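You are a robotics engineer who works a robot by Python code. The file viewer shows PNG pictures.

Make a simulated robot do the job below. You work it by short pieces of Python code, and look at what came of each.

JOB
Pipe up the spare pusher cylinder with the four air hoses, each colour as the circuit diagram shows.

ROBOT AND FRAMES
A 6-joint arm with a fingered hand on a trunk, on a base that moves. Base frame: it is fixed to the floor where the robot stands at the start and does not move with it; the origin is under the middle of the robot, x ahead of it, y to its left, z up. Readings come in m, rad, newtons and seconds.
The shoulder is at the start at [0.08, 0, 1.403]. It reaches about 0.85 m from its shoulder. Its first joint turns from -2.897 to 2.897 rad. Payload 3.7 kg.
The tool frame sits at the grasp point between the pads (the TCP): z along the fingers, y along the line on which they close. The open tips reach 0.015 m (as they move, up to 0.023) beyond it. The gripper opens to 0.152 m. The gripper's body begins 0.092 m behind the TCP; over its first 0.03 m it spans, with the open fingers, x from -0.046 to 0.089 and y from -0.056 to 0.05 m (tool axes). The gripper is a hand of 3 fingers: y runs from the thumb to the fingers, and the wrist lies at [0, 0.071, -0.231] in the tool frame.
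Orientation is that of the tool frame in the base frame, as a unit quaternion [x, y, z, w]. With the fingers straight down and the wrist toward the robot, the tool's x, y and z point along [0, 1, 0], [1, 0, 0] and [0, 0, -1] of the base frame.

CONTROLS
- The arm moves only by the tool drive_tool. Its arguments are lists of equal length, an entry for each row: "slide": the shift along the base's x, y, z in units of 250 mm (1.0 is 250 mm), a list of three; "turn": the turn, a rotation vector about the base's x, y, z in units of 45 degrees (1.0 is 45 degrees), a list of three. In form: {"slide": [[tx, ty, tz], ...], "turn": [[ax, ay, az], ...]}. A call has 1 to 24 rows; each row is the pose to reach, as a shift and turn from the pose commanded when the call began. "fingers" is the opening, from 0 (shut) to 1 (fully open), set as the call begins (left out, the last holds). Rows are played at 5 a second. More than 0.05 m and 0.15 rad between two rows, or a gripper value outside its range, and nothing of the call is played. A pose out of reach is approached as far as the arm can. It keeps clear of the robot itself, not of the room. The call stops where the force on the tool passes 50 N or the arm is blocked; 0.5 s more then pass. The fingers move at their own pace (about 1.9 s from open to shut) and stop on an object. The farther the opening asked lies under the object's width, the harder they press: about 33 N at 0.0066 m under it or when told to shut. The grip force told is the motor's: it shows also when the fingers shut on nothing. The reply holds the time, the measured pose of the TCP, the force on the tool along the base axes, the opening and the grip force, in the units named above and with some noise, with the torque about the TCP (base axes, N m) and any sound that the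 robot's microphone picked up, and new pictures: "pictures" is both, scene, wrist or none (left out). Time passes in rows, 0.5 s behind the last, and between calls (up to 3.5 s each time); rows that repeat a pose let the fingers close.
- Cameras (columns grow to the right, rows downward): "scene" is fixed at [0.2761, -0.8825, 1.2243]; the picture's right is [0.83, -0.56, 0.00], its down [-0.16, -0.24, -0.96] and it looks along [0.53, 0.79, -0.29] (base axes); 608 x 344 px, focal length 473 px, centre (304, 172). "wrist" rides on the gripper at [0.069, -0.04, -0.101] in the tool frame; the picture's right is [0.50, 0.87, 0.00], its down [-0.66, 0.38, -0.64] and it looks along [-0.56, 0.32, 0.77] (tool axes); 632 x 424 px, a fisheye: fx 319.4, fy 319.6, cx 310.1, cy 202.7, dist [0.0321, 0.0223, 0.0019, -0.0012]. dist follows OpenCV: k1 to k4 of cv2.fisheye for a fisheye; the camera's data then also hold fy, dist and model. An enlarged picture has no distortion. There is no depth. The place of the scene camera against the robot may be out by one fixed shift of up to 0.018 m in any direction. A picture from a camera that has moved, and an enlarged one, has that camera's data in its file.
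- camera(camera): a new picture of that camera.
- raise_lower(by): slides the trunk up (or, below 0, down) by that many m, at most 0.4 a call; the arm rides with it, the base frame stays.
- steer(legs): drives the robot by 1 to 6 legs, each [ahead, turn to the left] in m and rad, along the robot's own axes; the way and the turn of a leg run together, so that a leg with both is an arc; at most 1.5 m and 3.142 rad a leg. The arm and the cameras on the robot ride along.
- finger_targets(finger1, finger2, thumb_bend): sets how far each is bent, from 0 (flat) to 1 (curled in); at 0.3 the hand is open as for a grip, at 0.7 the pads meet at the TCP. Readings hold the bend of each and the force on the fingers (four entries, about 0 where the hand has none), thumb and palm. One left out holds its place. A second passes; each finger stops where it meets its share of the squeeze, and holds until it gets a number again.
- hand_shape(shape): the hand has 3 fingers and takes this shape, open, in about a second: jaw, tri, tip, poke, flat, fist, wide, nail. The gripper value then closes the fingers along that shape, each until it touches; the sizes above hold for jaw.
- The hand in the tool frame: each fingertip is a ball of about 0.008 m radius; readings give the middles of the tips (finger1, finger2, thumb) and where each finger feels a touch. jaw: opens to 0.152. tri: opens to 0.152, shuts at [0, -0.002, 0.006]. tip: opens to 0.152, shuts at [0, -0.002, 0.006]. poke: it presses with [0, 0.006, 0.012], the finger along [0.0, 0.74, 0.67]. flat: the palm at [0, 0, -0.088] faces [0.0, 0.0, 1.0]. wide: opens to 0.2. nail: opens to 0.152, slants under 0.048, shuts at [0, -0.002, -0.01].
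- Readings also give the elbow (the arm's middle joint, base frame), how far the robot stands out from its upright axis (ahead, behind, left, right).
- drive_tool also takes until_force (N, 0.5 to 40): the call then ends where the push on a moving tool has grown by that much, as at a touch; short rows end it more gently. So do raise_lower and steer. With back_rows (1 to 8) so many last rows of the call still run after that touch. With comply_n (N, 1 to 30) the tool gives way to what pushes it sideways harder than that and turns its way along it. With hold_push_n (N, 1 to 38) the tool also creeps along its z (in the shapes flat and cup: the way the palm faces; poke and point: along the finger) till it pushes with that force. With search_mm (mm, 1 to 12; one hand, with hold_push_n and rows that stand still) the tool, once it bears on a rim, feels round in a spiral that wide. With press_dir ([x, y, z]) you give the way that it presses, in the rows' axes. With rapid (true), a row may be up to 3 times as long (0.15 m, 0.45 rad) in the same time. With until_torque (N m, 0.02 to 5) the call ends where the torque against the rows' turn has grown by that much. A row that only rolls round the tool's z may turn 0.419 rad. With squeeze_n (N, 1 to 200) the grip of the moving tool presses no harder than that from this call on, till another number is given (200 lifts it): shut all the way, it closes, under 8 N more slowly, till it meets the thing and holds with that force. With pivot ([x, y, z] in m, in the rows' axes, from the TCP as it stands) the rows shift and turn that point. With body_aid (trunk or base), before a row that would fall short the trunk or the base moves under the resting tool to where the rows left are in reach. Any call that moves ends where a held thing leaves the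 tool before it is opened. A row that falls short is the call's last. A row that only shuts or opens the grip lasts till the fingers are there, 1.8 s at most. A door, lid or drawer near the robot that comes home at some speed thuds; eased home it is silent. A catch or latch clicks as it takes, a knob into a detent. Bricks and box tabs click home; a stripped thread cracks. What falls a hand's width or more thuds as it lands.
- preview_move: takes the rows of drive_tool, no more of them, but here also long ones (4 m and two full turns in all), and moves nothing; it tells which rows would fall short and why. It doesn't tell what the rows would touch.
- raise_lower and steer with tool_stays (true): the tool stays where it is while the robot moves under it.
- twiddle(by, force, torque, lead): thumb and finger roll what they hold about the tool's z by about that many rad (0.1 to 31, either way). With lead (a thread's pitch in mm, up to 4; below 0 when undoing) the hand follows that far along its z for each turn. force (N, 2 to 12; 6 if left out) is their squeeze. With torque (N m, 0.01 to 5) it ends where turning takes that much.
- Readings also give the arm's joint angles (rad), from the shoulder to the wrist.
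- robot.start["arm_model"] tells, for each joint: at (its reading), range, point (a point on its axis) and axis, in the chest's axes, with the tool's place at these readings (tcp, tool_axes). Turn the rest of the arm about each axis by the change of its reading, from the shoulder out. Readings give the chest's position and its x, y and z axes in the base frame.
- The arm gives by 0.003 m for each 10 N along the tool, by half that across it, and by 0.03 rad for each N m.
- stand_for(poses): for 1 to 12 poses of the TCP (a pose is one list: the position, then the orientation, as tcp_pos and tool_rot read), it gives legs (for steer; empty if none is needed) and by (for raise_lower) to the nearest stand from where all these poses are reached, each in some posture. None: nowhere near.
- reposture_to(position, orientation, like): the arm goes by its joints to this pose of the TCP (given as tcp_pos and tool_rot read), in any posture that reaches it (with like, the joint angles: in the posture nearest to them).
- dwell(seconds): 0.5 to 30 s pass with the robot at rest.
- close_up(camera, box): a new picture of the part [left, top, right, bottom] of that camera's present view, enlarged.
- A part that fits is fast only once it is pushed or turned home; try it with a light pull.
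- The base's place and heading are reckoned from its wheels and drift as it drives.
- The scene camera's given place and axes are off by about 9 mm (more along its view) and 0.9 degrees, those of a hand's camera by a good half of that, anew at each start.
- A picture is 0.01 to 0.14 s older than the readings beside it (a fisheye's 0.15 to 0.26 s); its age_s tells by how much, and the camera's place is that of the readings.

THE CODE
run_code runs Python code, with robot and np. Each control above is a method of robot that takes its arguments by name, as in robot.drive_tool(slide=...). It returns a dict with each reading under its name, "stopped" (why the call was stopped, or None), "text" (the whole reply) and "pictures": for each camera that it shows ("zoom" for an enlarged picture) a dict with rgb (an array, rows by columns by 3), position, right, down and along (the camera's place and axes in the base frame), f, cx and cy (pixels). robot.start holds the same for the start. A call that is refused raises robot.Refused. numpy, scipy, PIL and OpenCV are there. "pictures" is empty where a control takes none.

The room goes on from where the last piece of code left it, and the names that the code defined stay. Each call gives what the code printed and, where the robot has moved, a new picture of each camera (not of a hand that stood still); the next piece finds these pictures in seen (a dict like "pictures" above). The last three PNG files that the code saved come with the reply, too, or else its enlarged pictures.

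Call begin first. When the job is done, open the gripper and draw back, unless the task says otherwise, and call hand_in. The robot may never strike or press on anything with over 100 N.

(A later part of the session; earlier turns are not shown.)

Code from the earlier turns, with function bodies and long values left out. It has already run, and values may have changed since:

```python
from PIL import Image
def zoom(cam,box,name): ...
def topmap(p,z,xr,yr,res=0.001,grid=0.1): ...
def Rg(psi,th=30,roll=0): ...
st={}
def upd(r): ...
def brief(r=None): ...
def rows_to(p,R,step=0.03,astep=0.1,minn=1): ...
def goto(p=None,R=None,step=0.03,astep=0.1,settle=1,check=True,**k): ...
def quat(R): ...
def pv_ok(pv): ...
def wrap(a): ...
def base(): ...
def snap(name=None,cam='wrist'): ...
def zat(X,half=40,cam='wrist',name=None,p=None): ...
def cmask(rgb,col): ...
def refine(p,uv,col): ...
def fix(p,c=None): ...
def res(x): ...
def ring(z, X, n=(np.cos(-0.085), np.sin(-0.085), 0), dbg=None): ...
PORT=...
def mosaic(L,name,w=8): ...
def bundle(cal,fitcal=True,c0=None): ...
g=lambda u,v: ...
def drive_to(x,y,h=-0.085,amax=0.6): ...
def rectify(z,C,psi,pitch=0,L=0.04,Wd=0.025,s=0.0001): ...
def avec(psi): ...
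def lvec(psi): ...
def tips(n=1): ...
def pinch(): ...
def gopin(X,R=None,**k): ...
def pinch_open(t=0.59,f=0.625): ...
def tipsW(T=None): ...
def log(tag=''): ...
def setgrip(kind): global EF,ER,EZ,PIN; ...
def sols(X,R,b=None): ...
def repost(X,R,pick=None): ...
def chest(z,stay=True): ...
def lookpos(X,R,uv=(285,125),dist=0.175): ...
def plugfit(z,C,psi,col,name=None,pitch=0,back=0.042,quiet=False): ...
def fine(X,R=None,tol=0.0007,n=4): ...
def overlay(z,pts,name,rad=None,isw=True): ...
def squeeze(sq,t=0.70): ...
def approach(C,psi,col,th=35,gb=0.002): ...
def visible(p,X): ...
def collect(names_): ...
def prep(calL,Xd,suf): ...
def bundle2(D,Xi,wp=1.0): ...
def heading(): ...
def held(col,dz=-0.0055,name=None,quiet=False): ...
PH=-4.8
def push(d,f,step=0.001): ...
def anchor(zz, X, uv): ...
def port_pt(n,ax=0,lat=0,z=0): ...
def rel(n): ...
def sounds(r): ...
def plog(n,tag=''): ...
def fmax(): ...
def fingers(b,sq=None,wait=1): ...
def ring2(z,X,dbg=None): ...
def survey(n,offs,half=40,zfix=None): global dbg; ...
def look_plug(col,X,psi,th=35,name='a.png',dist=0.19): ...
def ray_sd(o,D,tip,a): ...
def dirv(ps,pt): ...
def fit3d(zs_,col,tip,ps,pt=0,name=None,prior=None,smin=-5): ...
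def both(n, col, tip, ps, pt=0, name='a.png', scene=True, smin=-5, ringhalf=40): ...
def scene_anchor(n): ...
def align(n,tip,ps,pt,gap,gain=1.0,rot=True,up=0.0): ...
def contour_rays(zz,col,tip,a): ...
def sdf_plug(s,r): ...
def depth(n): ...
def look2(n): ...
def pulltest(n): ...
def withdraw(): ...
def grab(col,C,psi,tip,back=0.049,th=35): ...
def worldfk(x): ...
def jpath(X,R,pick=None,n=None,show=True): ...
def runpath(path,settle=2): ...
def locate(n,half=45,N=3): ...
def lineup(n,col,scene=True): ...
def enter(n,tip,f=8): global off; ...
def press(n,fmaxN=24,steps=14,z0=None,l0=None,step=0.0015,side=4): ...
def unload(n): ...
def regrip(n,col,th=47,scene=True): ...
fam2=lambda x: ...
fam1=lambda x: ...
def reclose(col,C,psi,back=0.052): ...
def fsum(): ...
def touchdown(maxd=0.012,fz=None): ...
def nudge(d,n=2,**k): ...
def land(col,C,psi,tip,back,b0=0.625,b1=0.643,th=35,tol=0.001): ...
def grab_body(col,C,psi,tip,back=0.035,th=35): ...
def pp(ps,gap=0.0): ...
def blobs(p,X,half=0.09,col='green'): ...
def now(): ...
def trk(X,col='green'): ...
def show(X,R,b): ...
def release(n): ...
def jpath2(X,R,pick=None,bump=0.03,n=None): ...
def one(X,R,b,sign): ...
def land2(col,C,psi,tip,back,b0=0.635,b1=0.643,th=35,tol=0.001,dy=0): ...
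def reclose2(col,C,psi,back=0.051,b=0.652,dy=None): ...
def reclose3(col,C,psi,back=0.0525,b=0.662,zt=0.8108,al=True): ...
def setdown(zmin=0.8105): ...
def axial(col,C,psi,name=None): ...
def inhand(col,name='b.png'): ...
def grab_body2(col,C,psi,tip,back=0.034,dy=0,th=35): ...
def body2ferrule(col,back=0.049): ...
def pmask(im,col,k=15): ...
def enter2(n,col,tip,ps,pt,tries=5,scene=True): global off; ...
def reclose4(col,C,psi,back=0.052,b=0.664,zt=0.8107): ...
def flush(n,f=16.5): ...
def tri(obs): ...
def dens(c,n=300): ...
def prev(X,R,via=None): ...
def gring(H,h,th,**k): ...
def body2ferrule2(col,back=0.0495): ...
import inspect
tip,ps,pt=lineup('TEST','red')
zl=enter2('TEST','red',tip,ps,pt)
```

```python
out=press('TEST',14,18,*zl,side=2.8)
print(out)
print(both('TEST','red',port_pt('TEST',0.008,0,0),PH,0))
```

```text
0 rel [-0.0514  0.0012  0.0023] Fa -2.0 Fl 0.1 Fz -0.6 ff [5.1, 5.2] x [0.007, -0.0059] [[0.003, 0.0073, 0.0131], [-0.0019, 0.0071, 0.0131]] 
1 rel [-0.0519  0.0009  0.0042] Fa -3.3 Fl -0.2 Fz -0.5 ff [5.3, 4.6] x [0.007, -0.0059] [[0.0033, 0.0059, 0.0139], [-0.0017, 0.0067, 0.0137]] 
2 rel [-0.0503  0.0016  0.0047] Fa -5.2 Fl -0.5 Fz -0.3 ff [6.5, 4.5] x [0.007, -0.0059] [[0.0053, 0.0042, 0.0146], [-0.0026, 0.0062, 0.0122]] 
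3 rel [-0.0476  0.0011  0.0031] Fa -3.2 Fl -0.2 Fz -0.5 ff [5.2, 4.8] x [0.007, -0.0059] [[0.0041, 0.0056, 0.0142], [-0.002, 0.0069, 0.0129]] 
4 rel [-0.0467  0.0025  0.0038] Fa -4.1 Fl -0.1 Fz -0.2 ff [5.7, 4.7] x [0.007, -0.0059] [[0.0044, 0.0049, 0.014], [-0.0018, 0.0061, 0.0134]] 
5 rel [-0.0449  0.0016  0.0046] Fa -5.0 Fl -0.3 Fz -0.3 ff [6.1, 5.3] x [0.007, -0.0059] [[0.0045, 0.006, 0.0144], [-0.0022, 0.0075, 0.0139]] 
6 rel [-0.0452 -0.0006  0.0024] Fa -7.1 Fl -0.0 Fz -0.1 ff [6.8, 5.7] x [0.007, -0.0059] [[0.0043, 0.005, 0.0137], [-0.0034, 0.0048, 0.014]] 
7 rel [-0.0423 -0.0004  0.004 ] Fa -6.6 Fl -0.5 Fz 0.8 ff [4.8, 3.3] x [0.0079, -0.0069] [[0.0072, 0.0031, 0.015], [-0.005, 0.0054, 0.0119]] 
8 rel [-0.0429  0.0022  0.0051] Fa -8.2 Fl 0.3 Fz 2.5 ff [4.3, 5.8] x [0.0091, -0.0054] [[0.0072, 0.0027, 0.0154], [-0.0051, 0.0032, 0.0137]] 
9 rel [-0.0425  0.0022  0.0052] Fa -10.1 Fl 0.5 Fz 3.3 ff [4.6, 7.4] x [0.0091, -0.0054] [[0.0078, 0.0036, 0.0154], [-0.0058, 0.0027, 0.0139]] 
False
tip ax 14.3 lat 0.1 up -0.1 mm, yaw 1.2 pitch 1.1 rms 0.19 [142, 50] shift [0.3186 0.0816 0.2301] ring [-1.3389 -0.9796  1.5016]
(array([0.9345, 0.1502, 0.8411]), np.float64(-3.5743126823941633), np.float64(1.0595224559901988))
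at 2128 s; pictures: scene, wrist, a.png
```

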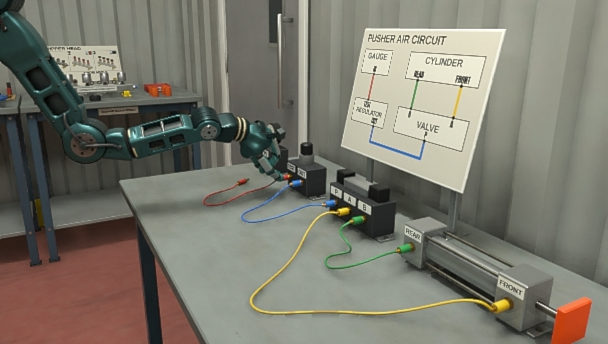

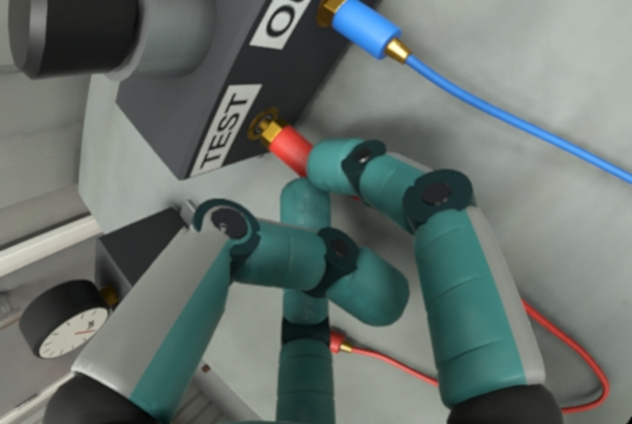

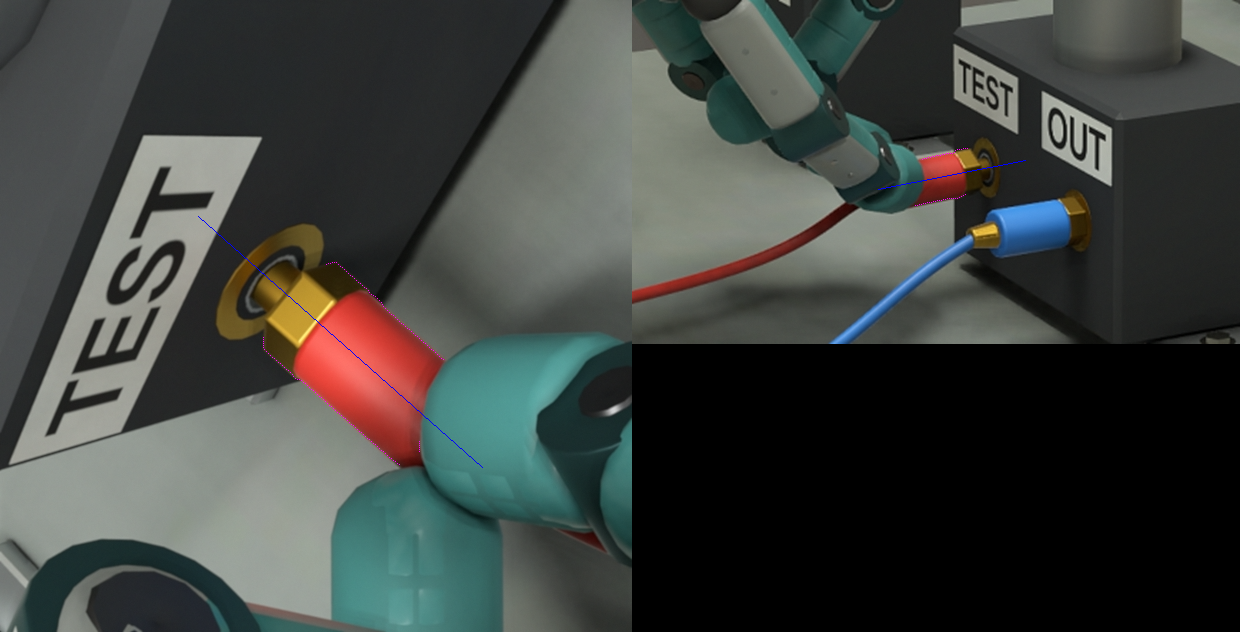

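```python
print(regrip('TEST','red',th=46))
```

```text
unloaded rel [-0.0433  0.0025  0.005 ] Fa -1.4 Fl 0.7 Fz 2.6 ff [3.1, 3.5] x [0.0091, -0.0057] [[0.0072, 0.0033, 0.0144], [-0.0027, 0.0046, 0.0128]] 
tip ax 10.2 lat -0.5 up 0.5 mm, yaw 0.1 pitch 1.5 rms 0.18 [173, 81] shift [ 0.3304 -0.1091  0.2501] ring [-0.2604  0.1493 -0.3249]
[0.     0.0022 0.0002] [-0.0442 -0.0022 -0.0002]
 rel [-0.0456 -0.002  -0.0002] Fa -1.5 Fl 0.1 Fz -0.0 ff [2.9, 3.7] x [0.0079, -0.0102] [[0.0015, 0.006, 0.0088], [-0.0043, 0.0048, 0.0088]] 
 rel [-0.0456 -0.0021 -0.0001] Fa -1.6 Fl 0.3 Fz 0.3 ff [5.9, 6.4] x [0.0058, -0.009] [[0.0016, 0.0061, 0.0079], [-0.0026, 0.0057, 0.0096]] 
None
at 2146 s; pictures: scene, wrist, a.png
```

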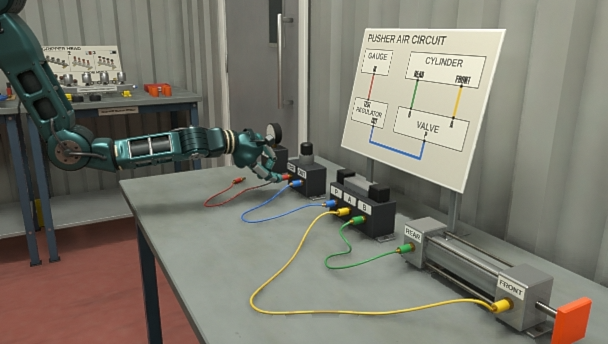

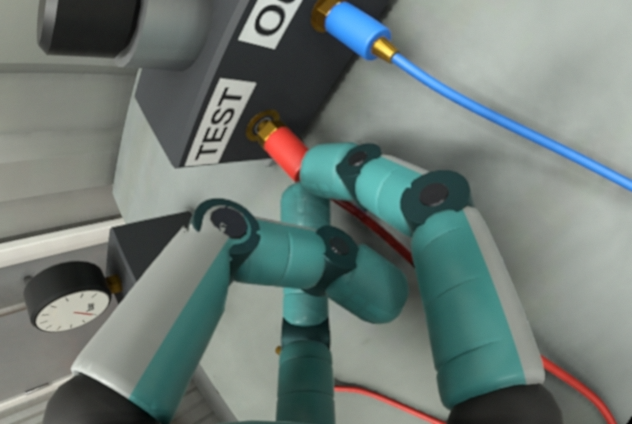

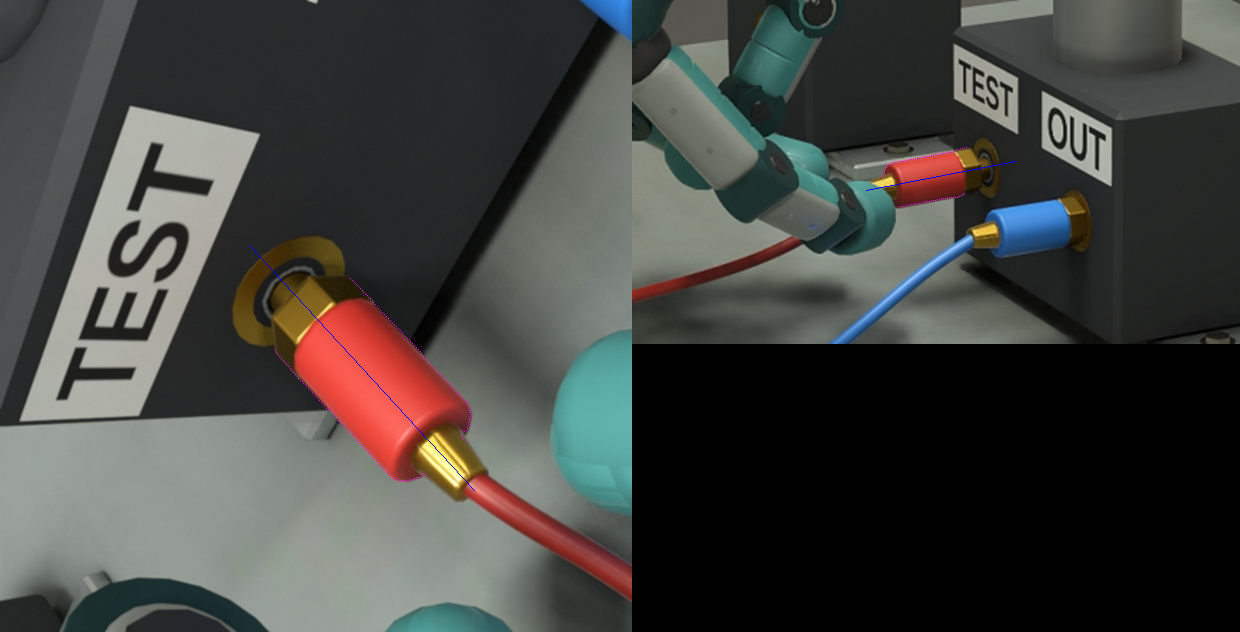

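```python
out=press('TEST',21,16,z0=0,l0=0)
print(out)
```

```text
0 rel [-0.0454 -0.0017 -0.0002] Fa -2.9 Fl -0.4 Fz 0.4 ff [6.5, 6.4] x [0.0058, -0.009] [[0.0019, 0.006, 0.0091], [-0.0035, 0.006, 0.0092]] 
1 rel [-0.0444 -0.0005  0.    ] Fa -6.5 Fl 0.1 Fz 1.0 ff [8.9, 7.8] x [0.0071, -0.0084] [[0.0047, 0.0039, 0.011], [-0.0054, 0.0039, 0.013]] 
2 rel [-0.0443 -0.0005 -0.0001] Fa -7.7 Fl -0.3 Fz 1.2 ff [9.6, 8.8] x [0.0071, -0.0084] [[0.0051, 0.0025, 0.012], [-0.0053, 0.0038, 0.0127]] 
3 rel [-0.0443 -0.0005 -0.0002] Fa -10.7 Fl -0.2 Fz 2.0 ff [11.0, 9.2] x [0.0071, -0.0084] [[0.0047, 0.0036, 0.012], [-0.0052, 0.0038, 0.012]] 
4 rel [-0.0426  0.0001 -0.0007] Fa -14.5 Fl -0.2 Fz 1.6 ff [12.3, 10.5] x [0.0071, -0.0084] [[0.005, 0.0034, 0.0115], [-0.0066, 0.0025, 0.0123]] 
5 rel [-0.0422  0.0006 -0.0006] Fa -15.7 Fl -1.1 Fz 2.0 ff [12.0, 10.1] x [0.0071, -0.0068] [[0.0042, 0.0031, 0.0127], [-0.0051, 0.0033, 0.0124]] 
6 rel [-0.0414  0.0001 -0.0003] Fa -16.9 Fl -0.3 Fz 3.5 ff [11.8, 11.8] x [0.0074, -0.0068] [[0.0054, 0.003, 0.0116], [-0.006, 0.0033, 0.0134]] 
NUDGE {'heard': 'snap'}
7 rel [-0.0389  0.001  -0.0004] Fa -12.1 Fl 0.5 Fz 1.4 ff [10.4, 10.3] x [0.0074, -0.0068] [[0.0047, 0.0034, 0.0111], [-0.0062, 0.0028, 0.0132]] {'heard': 'snap'}
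True
at 2155 s; pictures: scene, wrist
```

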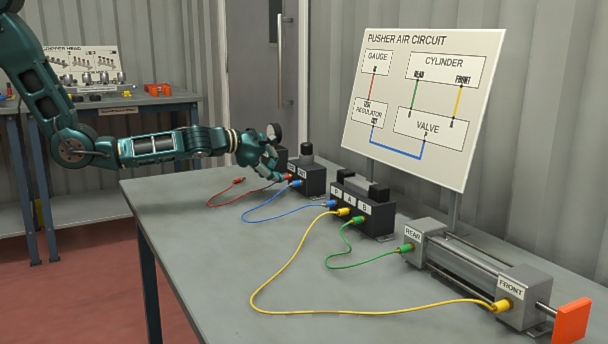

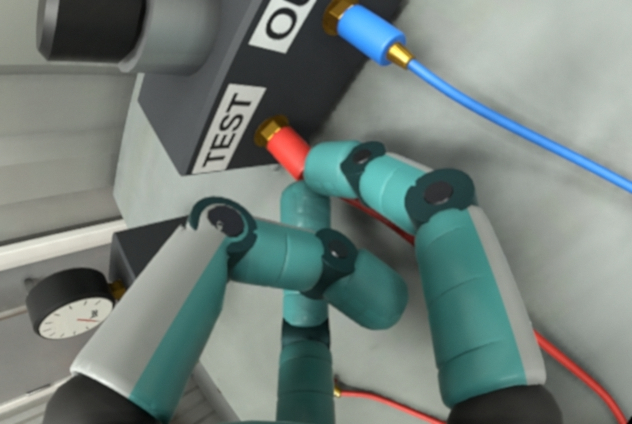

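```python
flush('TEST')
pulltest('TEST')
release('TEST')
print(pinch(), heading())
```

```text
more rel [-0.0388  0.0009 -0.0005] Fa -17.9 Fl 1.2 Fz 3.5 ff [12.3, 12.1] x [0.0074, -0.0068] [[0.0057, 0.0027, 0.0115], [-0.0056, 0.0029, 0.0128]] 
pull rel [-0.0389  0.0009 -0.0005] Fa -12.8 Fl 1.3 Fz 2.4 ff [10.2, 10.8] x [0.0074, -0.0068] [[0.0046, 0.0035, 0.0119], [-0.0056, 0.0028, 0.012]] 
pull rel [-0.0389  0.0009 -0.0004] Fa -8.0 Fl 0.1 Fz 1.5 ff [9.1, 8.6] x [0.0074, -0.0068] [[0.0042, 0.0037, 0.0116], [-0.0052, 0.003, 0.0115]] 
pull rel [-0.0386 -0.     -0.0002] Fa -4.5 Fl 0.1 Fz 1.2 ff [7.7, 6.6] x [0.0067, -0.0068] [[0.0038, 0.0043, 0.0112], [-0.0029, 0.0052, 0.0106]] 
pull rel [-0.0387 -0.0001 -0.0001] Fa -2.2 Fl 1.1 Fz 0.6 ff [6.2, 6.7] x [0.0067, -0.0068] [[0.0041, 0.0047, 0.0101], [-0.0028, 0.0059, 0.0109]] 
pull rel [-0.041   0.0006  0.0003] Fa 2.5 Fl -0.8 Fz 1.2 ff [6.5, 6.9] x [0.0067, -0.0068] [[0.0032, 0.0063, 0.0099], [-0.0019, 0.007, 0.012]] 
 pin [0.8414 0.158  0.9021] F [-0.07, -0.2, -0.1] f1 [0.021  0.0127 0.0064] f2 [-0.0217  0.0122  0.0066] th [-0.0003  0.0291 -0.0409] ff [0.0, 0.0] 0.0 Wz [0.8986 0.8988 0.9196] 
[0.8414 0.158  0.9021] -4.6805797491470145
at 2167 s; pictures: scene, wrist
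```

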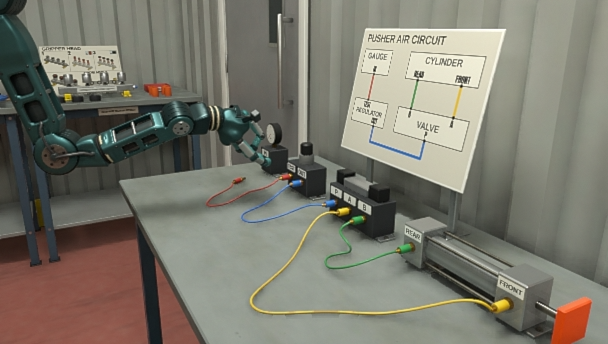

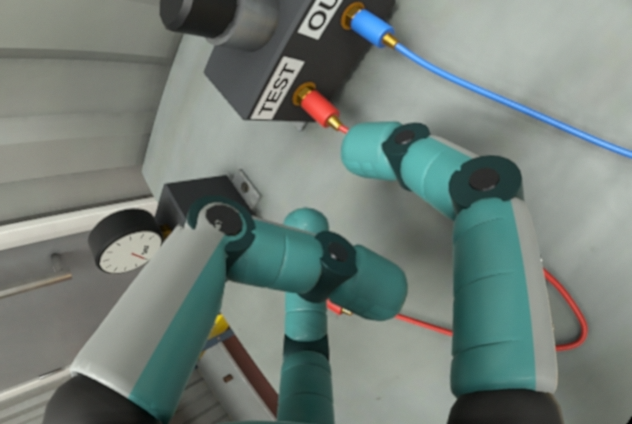

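```python
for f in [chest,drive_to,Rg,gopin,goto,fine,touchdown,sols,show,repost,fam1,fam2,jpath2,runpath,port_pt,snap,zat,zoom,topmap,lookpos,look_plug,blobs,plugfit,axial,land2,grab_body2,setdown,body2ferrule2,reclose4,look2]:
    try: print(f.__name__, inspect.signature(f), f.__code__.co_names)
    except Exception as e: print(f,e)
print(st['r'].keys())
print(st['r']['text'])
```

```text
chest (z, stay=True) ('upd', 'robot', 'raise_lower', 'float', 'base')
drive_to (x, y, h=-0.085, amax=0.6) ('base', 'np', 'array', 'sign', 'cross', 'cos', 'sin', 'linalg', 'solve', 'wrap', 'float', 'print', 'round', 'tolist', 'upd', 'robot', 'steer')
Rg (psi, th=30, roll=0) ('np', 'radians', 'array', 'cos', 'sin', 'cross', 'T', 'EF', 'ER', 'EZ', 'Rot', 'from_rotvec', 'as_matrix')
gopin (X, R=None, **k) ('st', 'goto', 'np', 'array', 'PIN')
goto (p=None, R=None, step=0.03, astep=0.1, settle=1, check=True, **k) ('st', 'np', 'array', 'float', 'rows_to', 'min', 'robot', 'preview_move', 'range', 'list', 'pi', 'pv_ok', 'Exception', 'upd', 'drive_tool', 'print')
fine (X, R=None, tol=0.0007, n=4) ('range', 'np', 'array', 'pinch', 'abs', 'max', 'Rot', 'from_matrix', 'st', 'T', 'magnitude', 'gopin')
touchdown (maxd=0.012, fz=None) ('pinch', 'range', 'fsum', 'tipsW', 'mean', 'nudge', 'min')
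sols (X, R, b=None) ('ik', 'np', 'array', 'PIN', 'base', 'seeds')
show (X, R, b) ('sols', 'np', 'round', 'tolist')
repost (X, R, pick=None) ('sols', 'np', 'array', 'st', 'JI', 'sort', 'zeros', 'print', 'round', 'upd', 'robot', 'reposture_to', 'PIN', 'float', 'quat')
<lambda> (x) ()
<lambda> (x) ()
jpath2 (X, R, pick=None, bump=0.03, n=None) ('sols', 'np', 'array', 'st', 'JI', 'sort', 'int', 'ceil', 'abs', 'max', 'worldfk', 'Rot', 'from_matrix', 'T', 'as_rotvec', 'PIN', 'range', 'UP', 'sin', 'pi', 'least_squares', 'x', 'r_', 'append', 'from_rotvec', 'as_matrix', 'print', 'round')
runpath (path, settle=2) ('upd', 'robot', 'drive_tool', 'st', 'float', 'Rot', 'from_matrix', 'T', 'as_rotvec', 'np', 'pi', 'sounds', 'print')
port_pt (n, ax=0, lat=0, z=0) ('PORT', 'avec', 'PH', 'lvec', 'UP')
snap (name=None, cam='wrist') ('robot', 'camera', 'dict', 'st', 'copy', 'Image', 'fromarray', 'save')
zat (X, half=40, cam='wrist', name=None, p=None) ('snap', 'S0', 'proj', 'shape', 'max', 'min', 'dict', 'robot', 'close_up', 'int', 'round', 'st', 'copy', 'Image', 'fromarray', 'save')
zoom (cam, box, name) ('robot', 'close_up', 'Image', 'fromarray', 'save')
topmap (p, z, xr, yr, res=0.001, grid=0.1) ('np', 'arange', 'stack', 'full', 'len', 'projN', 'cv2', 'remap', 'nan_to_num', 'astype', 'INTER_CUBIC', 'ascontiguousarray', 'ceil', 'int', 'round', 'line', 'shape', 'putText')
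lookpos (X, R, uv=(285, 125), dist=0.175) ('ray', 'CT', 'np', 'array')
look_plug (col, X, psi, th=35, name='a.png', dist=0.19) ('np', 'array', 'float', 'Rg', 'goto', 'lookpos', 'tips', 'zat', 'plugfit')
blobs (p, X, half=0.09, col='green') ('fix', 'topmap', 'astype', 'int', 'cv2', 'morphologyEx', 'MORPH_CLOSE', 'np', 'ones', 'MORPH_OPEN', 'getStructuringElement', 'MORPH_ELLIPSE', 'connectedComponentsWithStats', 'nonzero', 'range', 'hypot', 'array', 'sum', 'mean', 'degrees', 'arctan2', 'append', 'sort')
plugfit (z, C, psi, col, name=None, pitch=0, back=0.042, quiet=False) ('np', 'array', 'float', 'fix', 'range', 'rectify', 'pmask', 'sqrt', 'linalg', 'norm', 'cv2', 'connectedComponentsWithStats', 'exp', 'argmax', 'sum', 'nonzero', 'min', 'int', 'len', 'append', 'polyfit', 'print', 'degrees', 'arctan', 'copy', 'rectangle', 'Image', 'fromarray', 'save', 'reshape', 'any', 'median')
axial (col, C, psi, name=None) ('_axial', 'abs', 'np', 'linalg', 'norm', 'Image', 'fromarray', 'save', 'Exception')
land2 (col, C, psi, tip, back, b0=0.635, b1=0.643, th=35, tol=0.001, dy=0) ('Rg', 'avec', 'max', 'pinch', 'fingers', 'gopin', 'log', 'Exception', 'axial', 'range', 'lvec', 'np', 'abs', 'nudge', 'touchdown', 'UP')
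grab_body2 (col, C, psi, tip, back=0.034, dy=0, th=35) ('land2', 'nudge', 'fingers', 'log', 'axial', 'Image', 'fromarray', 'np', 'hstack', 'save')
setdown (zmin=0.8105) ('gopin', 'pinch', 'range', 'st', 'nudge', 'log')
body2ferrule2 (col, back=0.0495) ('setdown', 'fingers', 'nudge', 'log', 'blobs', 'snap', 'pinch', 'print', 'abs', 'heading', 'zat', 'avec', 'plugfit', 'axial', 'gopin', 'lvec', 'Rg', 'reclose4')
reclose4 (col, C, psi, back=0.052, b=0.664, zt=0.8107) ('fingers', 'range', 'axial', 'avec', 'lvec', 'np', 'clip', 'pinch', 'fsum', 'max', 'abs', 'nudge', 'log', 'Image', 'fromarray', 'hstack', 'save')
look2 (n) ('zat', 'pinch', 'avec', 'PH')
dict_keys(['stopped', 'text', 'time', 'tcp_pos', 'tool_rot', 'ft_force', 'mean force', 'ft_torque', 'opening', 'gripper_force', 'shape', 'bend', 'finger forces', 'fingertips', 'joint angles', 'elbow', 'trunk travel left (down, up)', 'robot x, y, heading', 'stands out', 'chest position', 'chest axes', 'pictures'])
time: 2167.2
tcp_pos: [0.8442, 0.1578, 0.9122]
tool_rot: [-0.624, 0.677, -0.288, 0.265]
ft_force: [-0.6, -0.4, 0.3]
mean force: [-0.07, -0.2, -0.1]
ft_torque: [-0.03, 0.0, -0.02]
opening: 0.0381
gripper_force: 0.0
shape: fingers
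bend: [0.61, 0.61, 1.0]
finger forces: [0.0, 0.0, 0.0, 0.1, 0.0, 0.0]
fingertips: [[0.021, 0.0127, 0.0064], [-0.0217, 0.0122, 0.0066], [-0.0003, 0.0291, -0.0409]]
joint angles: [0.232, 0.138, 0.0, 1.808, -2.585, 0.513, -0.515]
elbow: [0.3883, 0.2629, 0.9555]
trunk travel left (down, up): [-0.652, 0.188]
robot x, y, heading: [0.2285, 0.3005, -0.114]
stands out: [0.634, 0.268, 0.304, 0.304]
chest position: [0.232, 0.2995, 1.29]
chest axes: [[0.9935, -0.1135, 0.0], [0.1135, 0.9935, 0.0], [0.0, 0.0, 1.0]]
at 2167 s; pictures: none, as the robot has not moved
```

```python
gopin(pinch()+np.array([-0.04,0.03,0.03]),Rg(8,38),step=0.01,astep=0.05,settle=2)
p=snap()
bl=blobs(p,np.array([0.82,0.263,0.81]),0.09,'red')
print(bl)
Image.fromarray(topmap(fix(p) if False else p,0.808,(0.55,1.0),(0.05,0.45))).save('c.png')
for b in [base(),(0.24,0.45,-0.085),(0.24,0.50,-0.085),(0.22,0.2,-0.085)]:
    print('base',b)
    bb=list(base()); 
    print(bb)
    break
```

```text
([(array([0.8261, 0.2861, 0.8075]), np.float64(23.045487417074884))], array([[[143, 149, 139],
        [142, 149, 138],
        [142, 149, 138],
        ...,
        [138, 144, 134],
        [137, 142, 132],
        [135, 140, 131]],

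       [[144, 151, 140],
        [143, 150, 139],
        [143, 150, 139],
        ...,
        [139, 144, 134],
        [138, 144, 133],
        [137, 142, 133]],

       [[146, 152, 142],
        [145, 152, 141],
        [144, 151, 140],
        ...,
        [140, 146, 136],
        [138, 144, 134],
        [138, 143, 133]],

       ...,

       [[ 70,  89,  83],
        [ 90, 107,  99],
        [109, 124, 116],
        ...,
        [ 56, 110, 104],
        [ 56, 111, 105],
        [ 56, 112, 107]],

       [[ 94, 110, 102],
        [110, 124, 116],
        [131, 142, 134],
        ...,
        [ 58, 114, 107],
        [ 57, 114, 108],
        [ 57, 114, 108]],

       [[116, 129, 122],
        [133, 144, 136],
        [143, 153, 144],
        ...,
        [ 58, 115, 108],
        [ 58, 115, 109],
        [ 59, 117, 111]]], shape=(180, 180, 3), dtype=uint8))
base (0.2285, 0.3005, -0.114, 1.29)
[0.2285, 0.3005, -0.114, 1.29]
at 2169 s; pictures: scene, wrist, c.png
```

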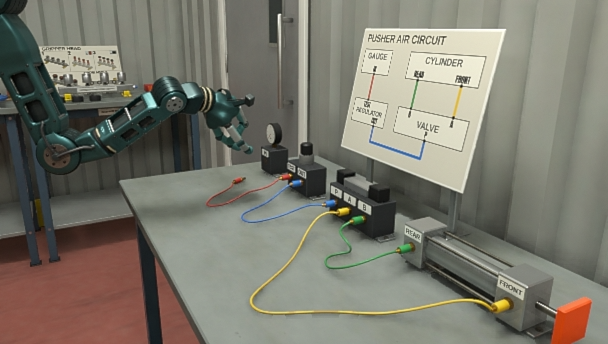

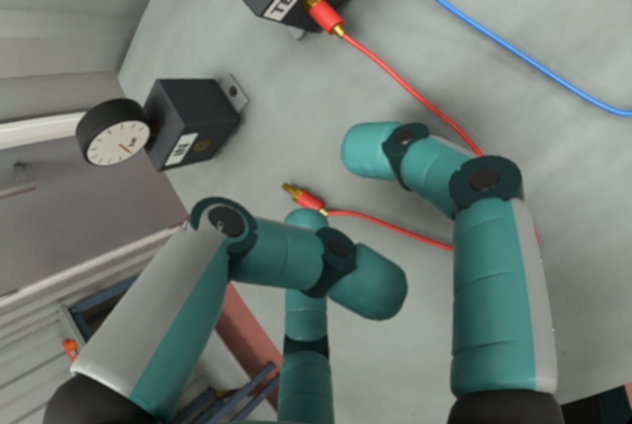

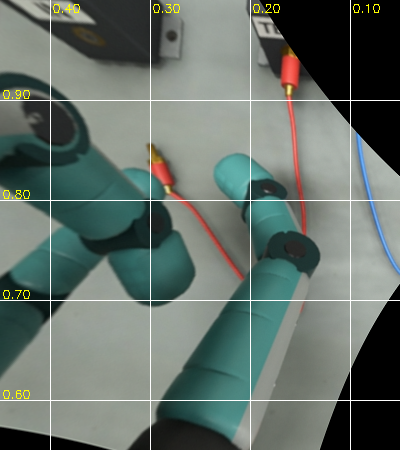

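```python
for b in [(0.2285,0.3005,-0.114,1.29),(0.2285,0.3005,-0.114,1.40),(0.24,0.46,-0.085,1.29),(0.24,0.50,-0.085,1.29),(0.24,0.46,-0.085,1.20)]:
    print('base',b)
    print(' pick',show(np.array([0.81,0.279,0.811]),Rg(23,35),b))
    print(' set',show(np.array([0.83,0.33,0.811]),Rg(-5,35),b))
    print(' IN',show(port_pt('IN',-0.056,0,0.003),Rg(PH,34),b))
    print(' IN2',show(port_pt('IN',-0.04,0,0.0),Rg(PH,46),b))
```

```text
base (0.2285, 0.3005, -0.114, 1.29)
 pick [[0.14, 0.13, 1.62, 0.98, -0.78, 2.13], [0.14, 0.13, 1.62, -2.16, 0.78, -1.01]]
 set [[-0.28, 0.13, 1.62, 2.63, 0.51, 0.52], [-0.28, 0.13, 1.62, -0.51, -0.51, -2.62]]
 IN [[-0.24, 0.3, 1.52, -0.38, -0.57, -2.76], [-0.24, 0.3, 1.52, 2.76, 0.57, 0.39]]
 IN2 [[-0.25, 0.25, 1.42, 2.23, 0.28, 0.91], [-0.25, 0.25, 1.42, -0.91, -0.28, -2.23]]
base (0.2285, 0.3005, -0.114, 1.4)
 pick [[0.14, 0.19, 1.11, 1.49, -0.63, 1.47], [0.14, 0.19, 1.11, -1.65, 0.63, -1.67]]
 set [[-0.28, 0.19, 1.11, 1.58, 0.24, 1.63], [-0.28, 0.19, 1.11, -1.56, -0.24, -1.52]]
 IN [[-0.24, 0.34, 1.04, 1.98, 0.22, 1.21], [-0.24, 0.33, 1.04, -1.16, -0.22, -1.93]]
 IN2 [[-0.25, 0.37, 0.8, 0.6, 0.39, 2.6], [-0.25, 0.37, 0.8, -2.54, -0.39, -0.55]]
base (0.24, 0.46, -0.085, 1.29)
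 pick [[0.57, 0.32, 1.36, 1.22, -1.11, 1.82]]
 set [[0.23, 0.13, 1.62, -2.66, 0.5, -0.49], [0.23, 0.13, 1.62, 0.48, -0.5, 2.65]]
 IN [[0.2, 0.3, 1.52, 0.37, -0.56, 2.77], [0.2, 0.3, 1.52, -2.77, 0.56, -0.38]]
 IN2 [[0.21, 0.25, 1.42, 0.9, -0.27, 2.25], [0.21, 0.25, 1.42, -2.24, 0.27, -0.89]]
base (0.24, 0.5, -0.085, 1.29)
 pick [[0.65, 0.4, 1.22, 1.26, -1.16, 1.75]]
 set [[0.34, 0.17, 1.56, -2.48, 0.54, -0.68], [0.34, 0.17, 1.56, 0.67, -0.54, 2.46]]
 IN [[0.3, 0.34, 1.46, 0.54, -0.58, 2.6], [0.3, 0.34, 1.46, -2.61, 0.58, -0.54]]
 IN2 [[0.31, 0.3, 1.35, 1.12, -0.34, 2.02], [0.31, 0.3, 1.35, -2.02, 0.34, -1.12]]
base (0.24, 0.46, -0.085, 1.2)
 pick [[0.57, 0.35, 1.65, 1.1, -1.24, 2.15]]
 set [[0.23, 0.19, 1.9, 0.31, -0.8, 2.86], [0.23, 0.19, 1.9, -2.83, 0.8, -0.28]]
 IN [[0.2, 0.37, 1.76, 0.26, -0.86, 2.91]]
 IN2 [[0.21, 0.29, 1.71, 0.42, -0.54, 2.76], [0.21, 0.29, 1.71, -2.72, 0.54, -0.38]]
at 2169 s; pictures: none, as the robot has not moved
```

```python
gopin(np.array([0.76,0.22,0.97]),Rg(8,35),step=0.02,astep=0.06,settle=1)
chest(1.43,False)
print(pinch(), st['r']['joint angles'])
print(show(np.array([0.75,0.22,1.10]),Rg(12,35),base()))
repost(np.array([0.75,0.22,1.10]),Rg(12,35),pick=fam1)
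print(pinch(), st['r']['joint angles'])
```

```text
Traceback (most recent call last):
  File "code240", line 1, in <module>
    gopin(np.array([0.76,0.22,0.97]),Rg(8,35),step=0.02,astep=0.06,settle=1)
    ~~~~~^^^^^^^^^^^^^^^^^^^^^^^^^^^^^^^^^^^^^^^^^^^^^^^^^^^^^^^^^^^^^^^^^^^
  File "code21", line 12, in gopin
    return goto(np.array(X)-R@PIN,R,**k)
  File "code9", line 19, in goto
    if 'short' in pv['text'] and not pv_ok(pv): raise Exception(pv['text'])
                                                ^^^^^^^^^^^^^^^^^^^^^^^^^^^
Exception: would fall short: row 1, 2, 3, 4 (row 1: joint 5 at its end (1 is at the shoulder); short by 0.01 m and 0.017 rad; another posture of the arm reaches the last pose; with body_aid the robot looks for a place from which the rows are in reach)
fingertips at the last pose, as now bent (base frame): [[0.759, 0.198, 0.968], [0.754, 0.242, 0.968], [0.717, 0.215, 0.996]]
at 2169 s; pictures: scene, wrist
```

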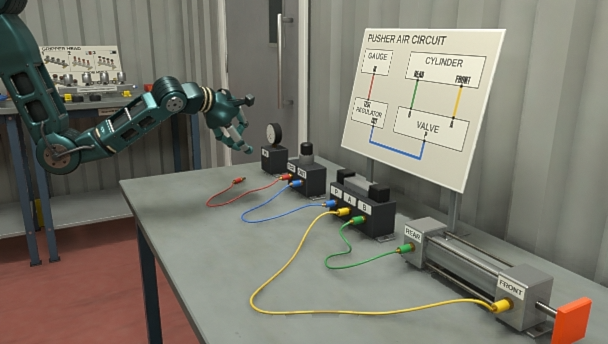

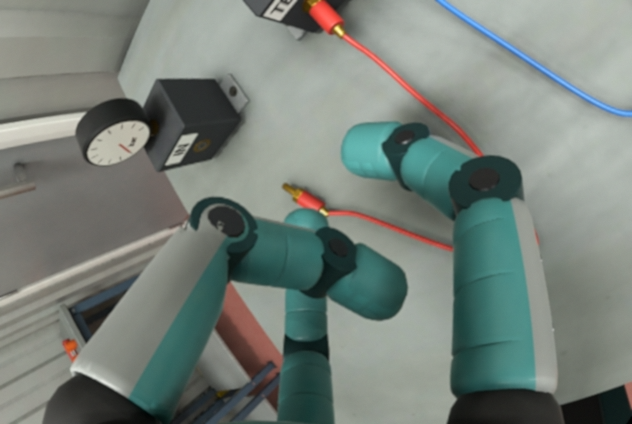

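```python
print(pinch(), st['r']['joint angles'])
chest(1.45,False)
print(pinch(), st['r']['joint angles'])
X=np.array([0.77,0.20,1.08])
print(show(X,Rg(10,40),base()))
repost(X,Rg(10,40),pick=fam1)
print(pinch(), st['r']['joint angles'])
```

```text
[0.8023 0.1882 0.9305] [0.295, 0.162, 0.0, 2.009, -2.473, 0.965, -0.548]
[0.8022 0.1882 1.0897] [0.293, 0.161, 0.0, 2.007, -2.473, 0.962, -0.548]
[[0.33, 0.06, 2.07, 0.78, -0.94, 2.49], [0.33, 0.06, 2.07, -2.36, 0.94, -0.65]]
to [ 0.33  0.06  2.07  0.78 -0.94  2.49]
[0.7704 0.2007 1.08  ] [0.33, 0.044, 0.0, 2.084, 0.784, -0.941, 2.484]
at 2177 s; pictures: scene, wrist
```

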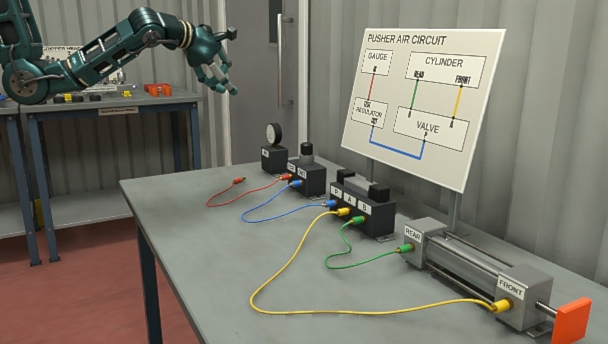

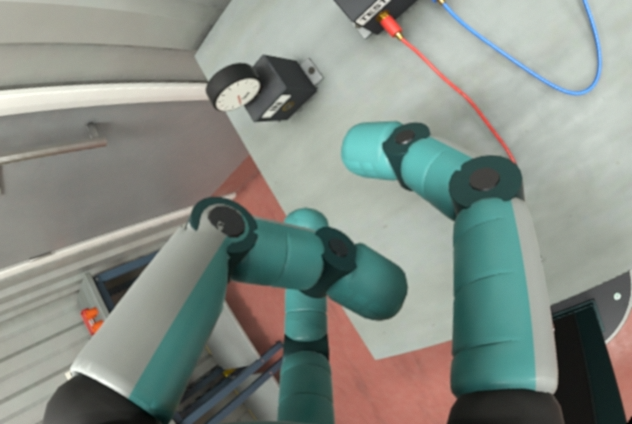

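```python
drive_to(0.235,0.47)
print(base(), pinch(), st['r']['stopped'])
```

```text
[[0.0, -0.571], [-0.155, 0.0], [0.0, 1.2], [0.145, 0.0], [0.0, -0.6]]
(0.2382, 0.4734, -0.093, 1.4512) [0.7783 0.3849 1.0802] None
at 2185 s; pictures: scene, wrist
```

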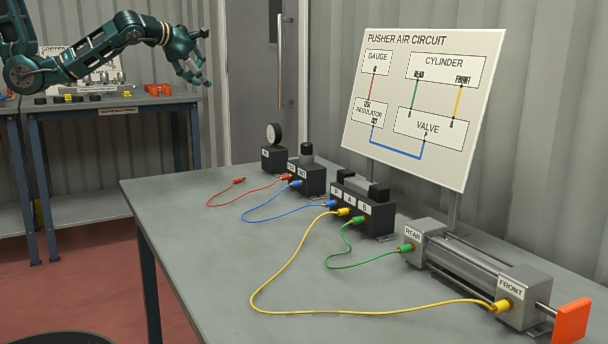

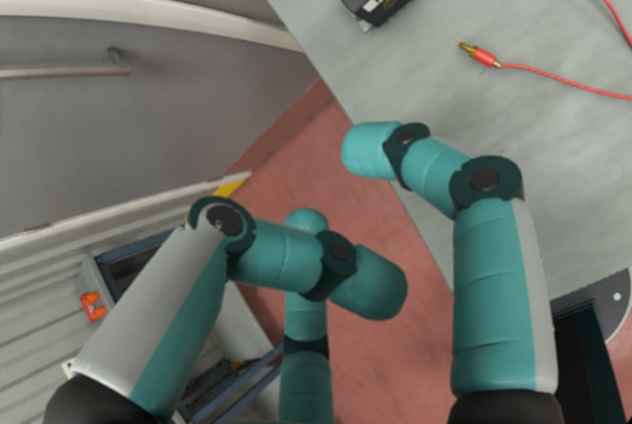

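```python
chest(1.28,False)
print(pinch())
gopin(port_pt('IN',-0.11,0,0.035),Rg(PH,40),step=0.02,astep=0.06,settle=2)
print(pinch(), st['r']['joint angles'])
p=zat(PORT['IN'],70,name='c.png')
print(PORT['IN'])
```

```text
[0.7773 0.3826 0.9093]
[0.8269 0.3316 0.8758] [0.269, 0.131, 0.0, 1.838, 0.476, -0.639, 2.698]
[0.9377 0.321  0.84  ]
at 2189 s; pictures: scene, wrist, c.png
```

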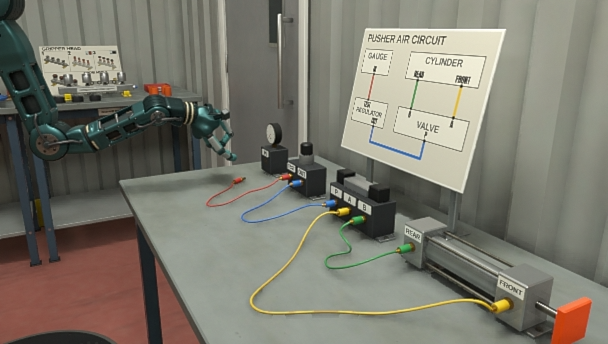

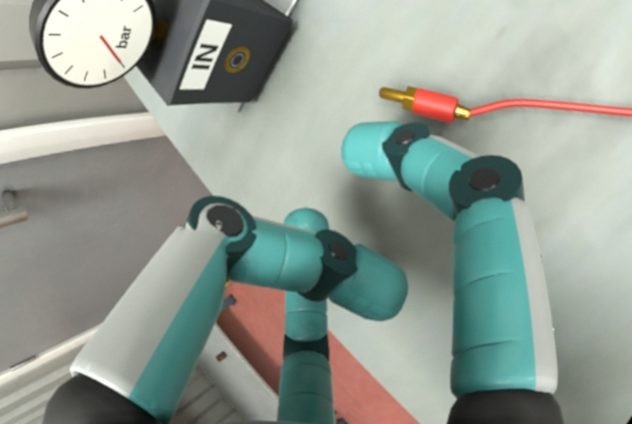

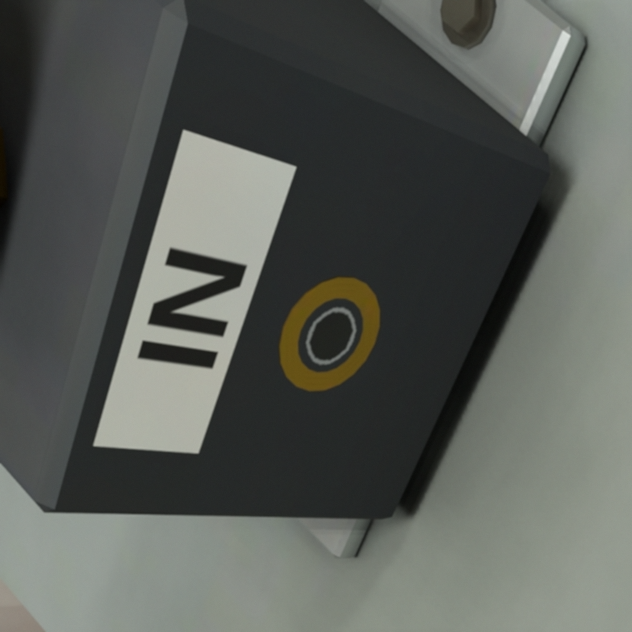

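```python
print(locate('IN'))
p=zat(PORT['IN'],70)
def hit(p,u,v,z):
    d=p['right']*(u-p['cx'])/p['f']+p['down']*(v-p['cy'])/p['f']+p['along']
    return p['position']+d*(z-p['position'][2])/d[2]
Image.fromarray(p['rgb']).save('c.png')
pf=fix(p)
for z in [0.857,0.86]:
    a=hit(pf,297,167,z); b=hit(pf,200,453,z); print(a,b,np.degrees(np.arctan2(*(b-a)[1::-1]))-90)
for z in [0.87,0.875]:
    a=hit(pf,183,130,z); b=hit(pf,93,446,z); print(a,b,np.degrees(np.arctan2(*(b-a)[1::-1]))-90)
bl=blobs(snap(),np.array([0.826,0.286,0.81]),0.06,'red')[0]
print(bl)
X,psi=bl[0]
print(plugfit(zat(X,70),X,psi,'red','b.png'))
```

```text
IN [0.9334 0.321  0.8418] e 0.4
IN [0.9339 0.3221 0.8408] e 0.5
IN [0.9337 0.321  0.8412] e 0.4
[0.9337 0.3213 0.8413]
[0.9315 0.2989 0.857 ] [0.9355 0.3441 0.857 ] -5.074456976694904
[0.9282 0.2981 0.86  ] [0.9321 0.3423 0.86  ] -5.07445697669489
[0.9389 0.3004 0.87  ] [0.9434 0.3481 0.87  ] -5.429462628587217
[0.9324 0.299  0.875 ] [0.9367 0.3447 0.875 ] -5.429462628587288
[(array([0.8234, 0.2845, 0.8075]), np.float64(20.796120570279406))]
plug C [0.8237 0.2851 0.8075] psi 20.8 tip [0.8541 0.2966 0.8075] w stem 6.70 body 14.50 n 95/169
(array([0.8237, 0.2851, 0.8075]), np.float64(20.792411201281716), array([0.8541, 0.2966, 0.8075]))
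at 2191 s; pictures: scene, wrist, c.png, b.png
```

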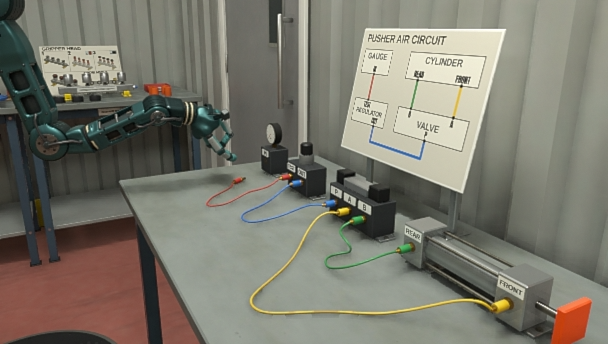

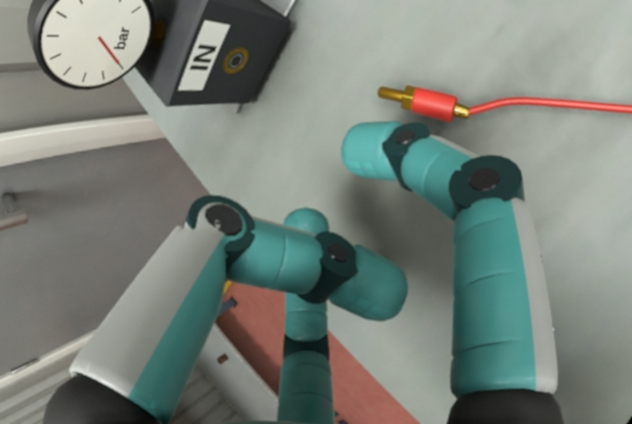

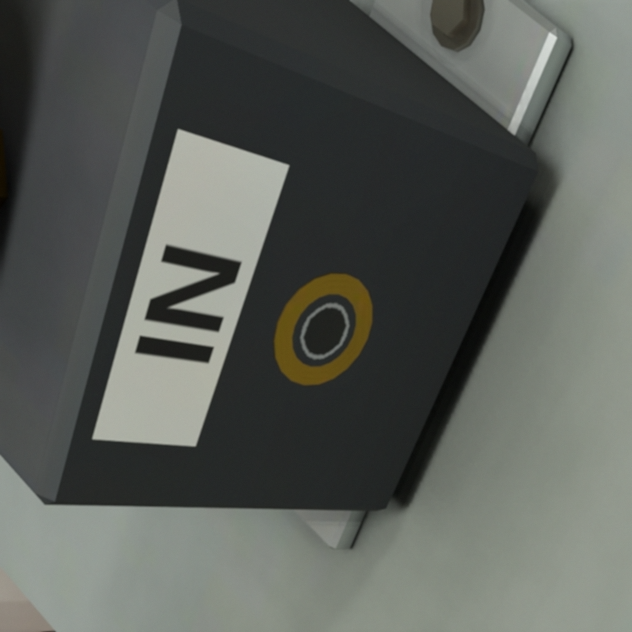

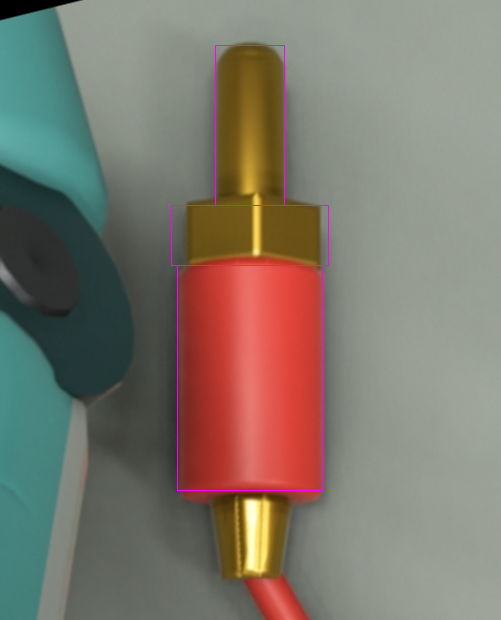

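```python
C,psi,tip=plugfit(zat(X,70),X,psi,'red','b.png')
out=look_plug('red',C,psi)
print(out)
C,psi,tip=out
print(st['r']['joint angles'])
```

```text
plug C [0.8237 0.2851 0.8075] psi 20.8 tip [0.8541 0.2966 0.8075] w stem 6.70 body 14.50 n 95/169
plug C [0.8243 0.2843 0.8075] psi 21.2 tip [0.8546 0.296  0.8075] w stem 6.50 body 14.56 n 95/169
(array([0.8243, 0.2843, 0.8075]), np.float64(21.204619835815393), array([0.8546, 0.296 , 0.8075]))
[0.661, 0.291, 0.0, 1.585, 1.171, -1.239, 2.005]
at 2193 s; pictures: scene, wrist, b.png, a.png
```

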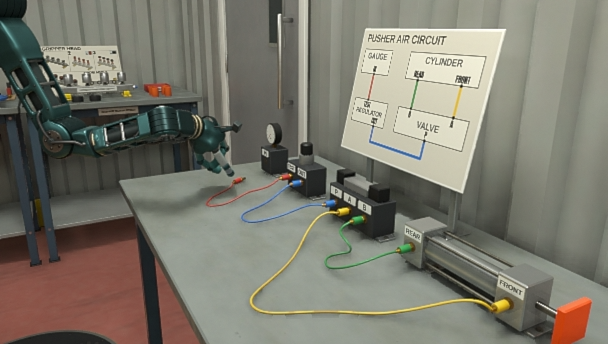

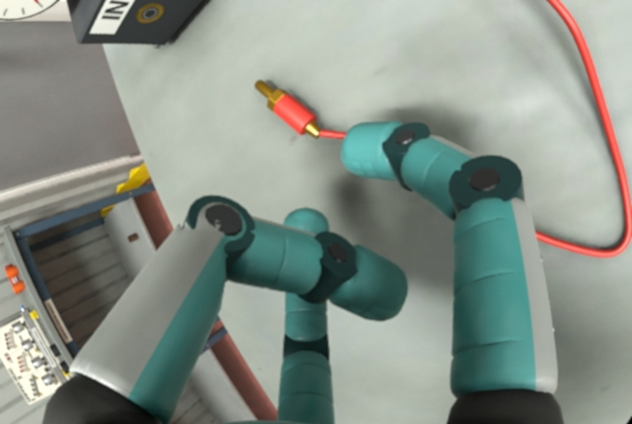

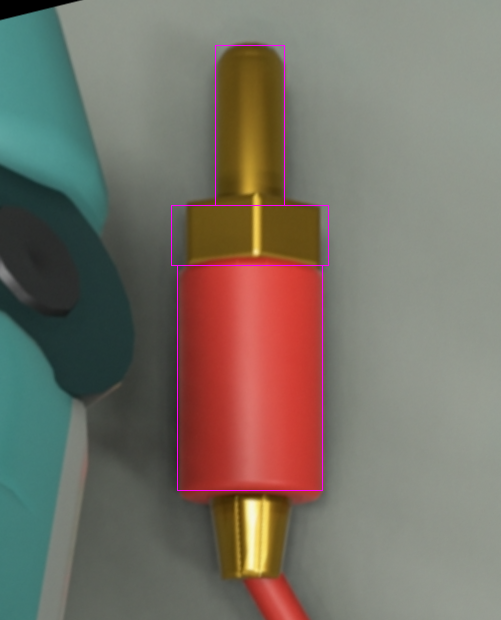

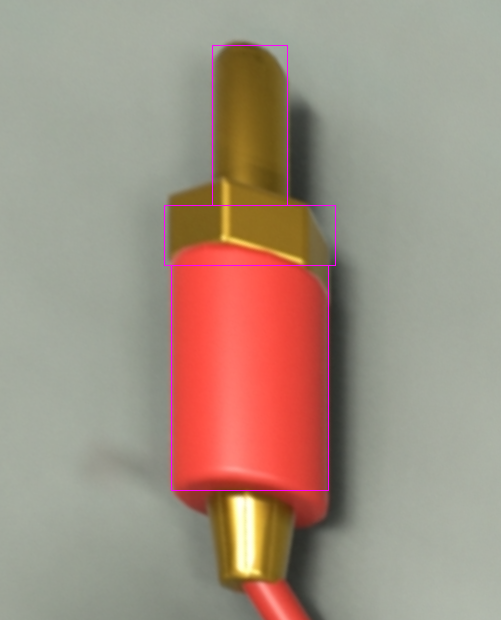

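```python
out=grab_body2('red',C,psi,tip,0.033,dy=0)
print(out)
```

```text
above pin [0.8233 0.2829 0.8237] F [-0.19, 0.11, -0.04] f1 [0.0192 0.0108 0.0057] f2 [-0.0195  0.0111  0.0054] th [ 0.0005  0.0293 -0.0402] ff [0.0, 0.1] 0.0 Wz [0.8223 0.8223 0.8493] 
PIN behind tip 33.9 mm, rear lateral 1.4 mm, yaw -1.1
PIN behind tip 32.4 mm, rear lateral -1.8 mm, yaw 0.5
PIN behind tip 32.1 mm, rear lateral -0.1 mm, yaw -0.8
PIN behind tip 33.2 mm, rear lateral 0.4 mm, yaw -0.2
down pin [0.8228 0.2832 0.8109] F [-0.01, 0.19, 1.15] f1 [0.0172 0.0099 0.0064] f2 [-0.0172  0.0098  0.0055] th [ 0.0002  0.0299 -0.0404] ff [0.1, 0.2] 0.0 Wz [0.8094 0.8102 0.8364] 
light pin [0.8226 0.2833 0.8112] F [-0.15, -0.21, 1.03] f1 [0.0144 0.0086 0.007 ] f2 [-0.0147  0.008   0.0067] th [-0.0002  0.0298 -0.0403] ff [1.3, 1.4] 0.0 Wz [0.8099 0.8106 0.8367] [[0.0068, 0.0082, 0.0089], [-0.007, 0.0089, 0.009], None]
sq pin [0.8241 0.284  0.8124] F [-0.71, -0.84, 2.19] f1 [0.0128 0.0075 0.0083] f2 [-0.013   0.0079  0.0072] th [-0.0001  0.0301 -0.04  ] ff [3.5, 3.3] 0.0 Wz [0.8107 0.8114 0.8374] [[0.0071, 0.0095, 0.0102], [-0.007, 0.0088, 0.0098], None]
PIN behind tip 34.6 mm, rear lateral -1.4 mm, yaw 0.6
(array([0.8257, 0.2844, 0.8075]), np.float64(21.48396156349449), array([0.8559, 0.2963, 0.8075]))
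at 2218 s; pictures: scene, wrist, a.png
```

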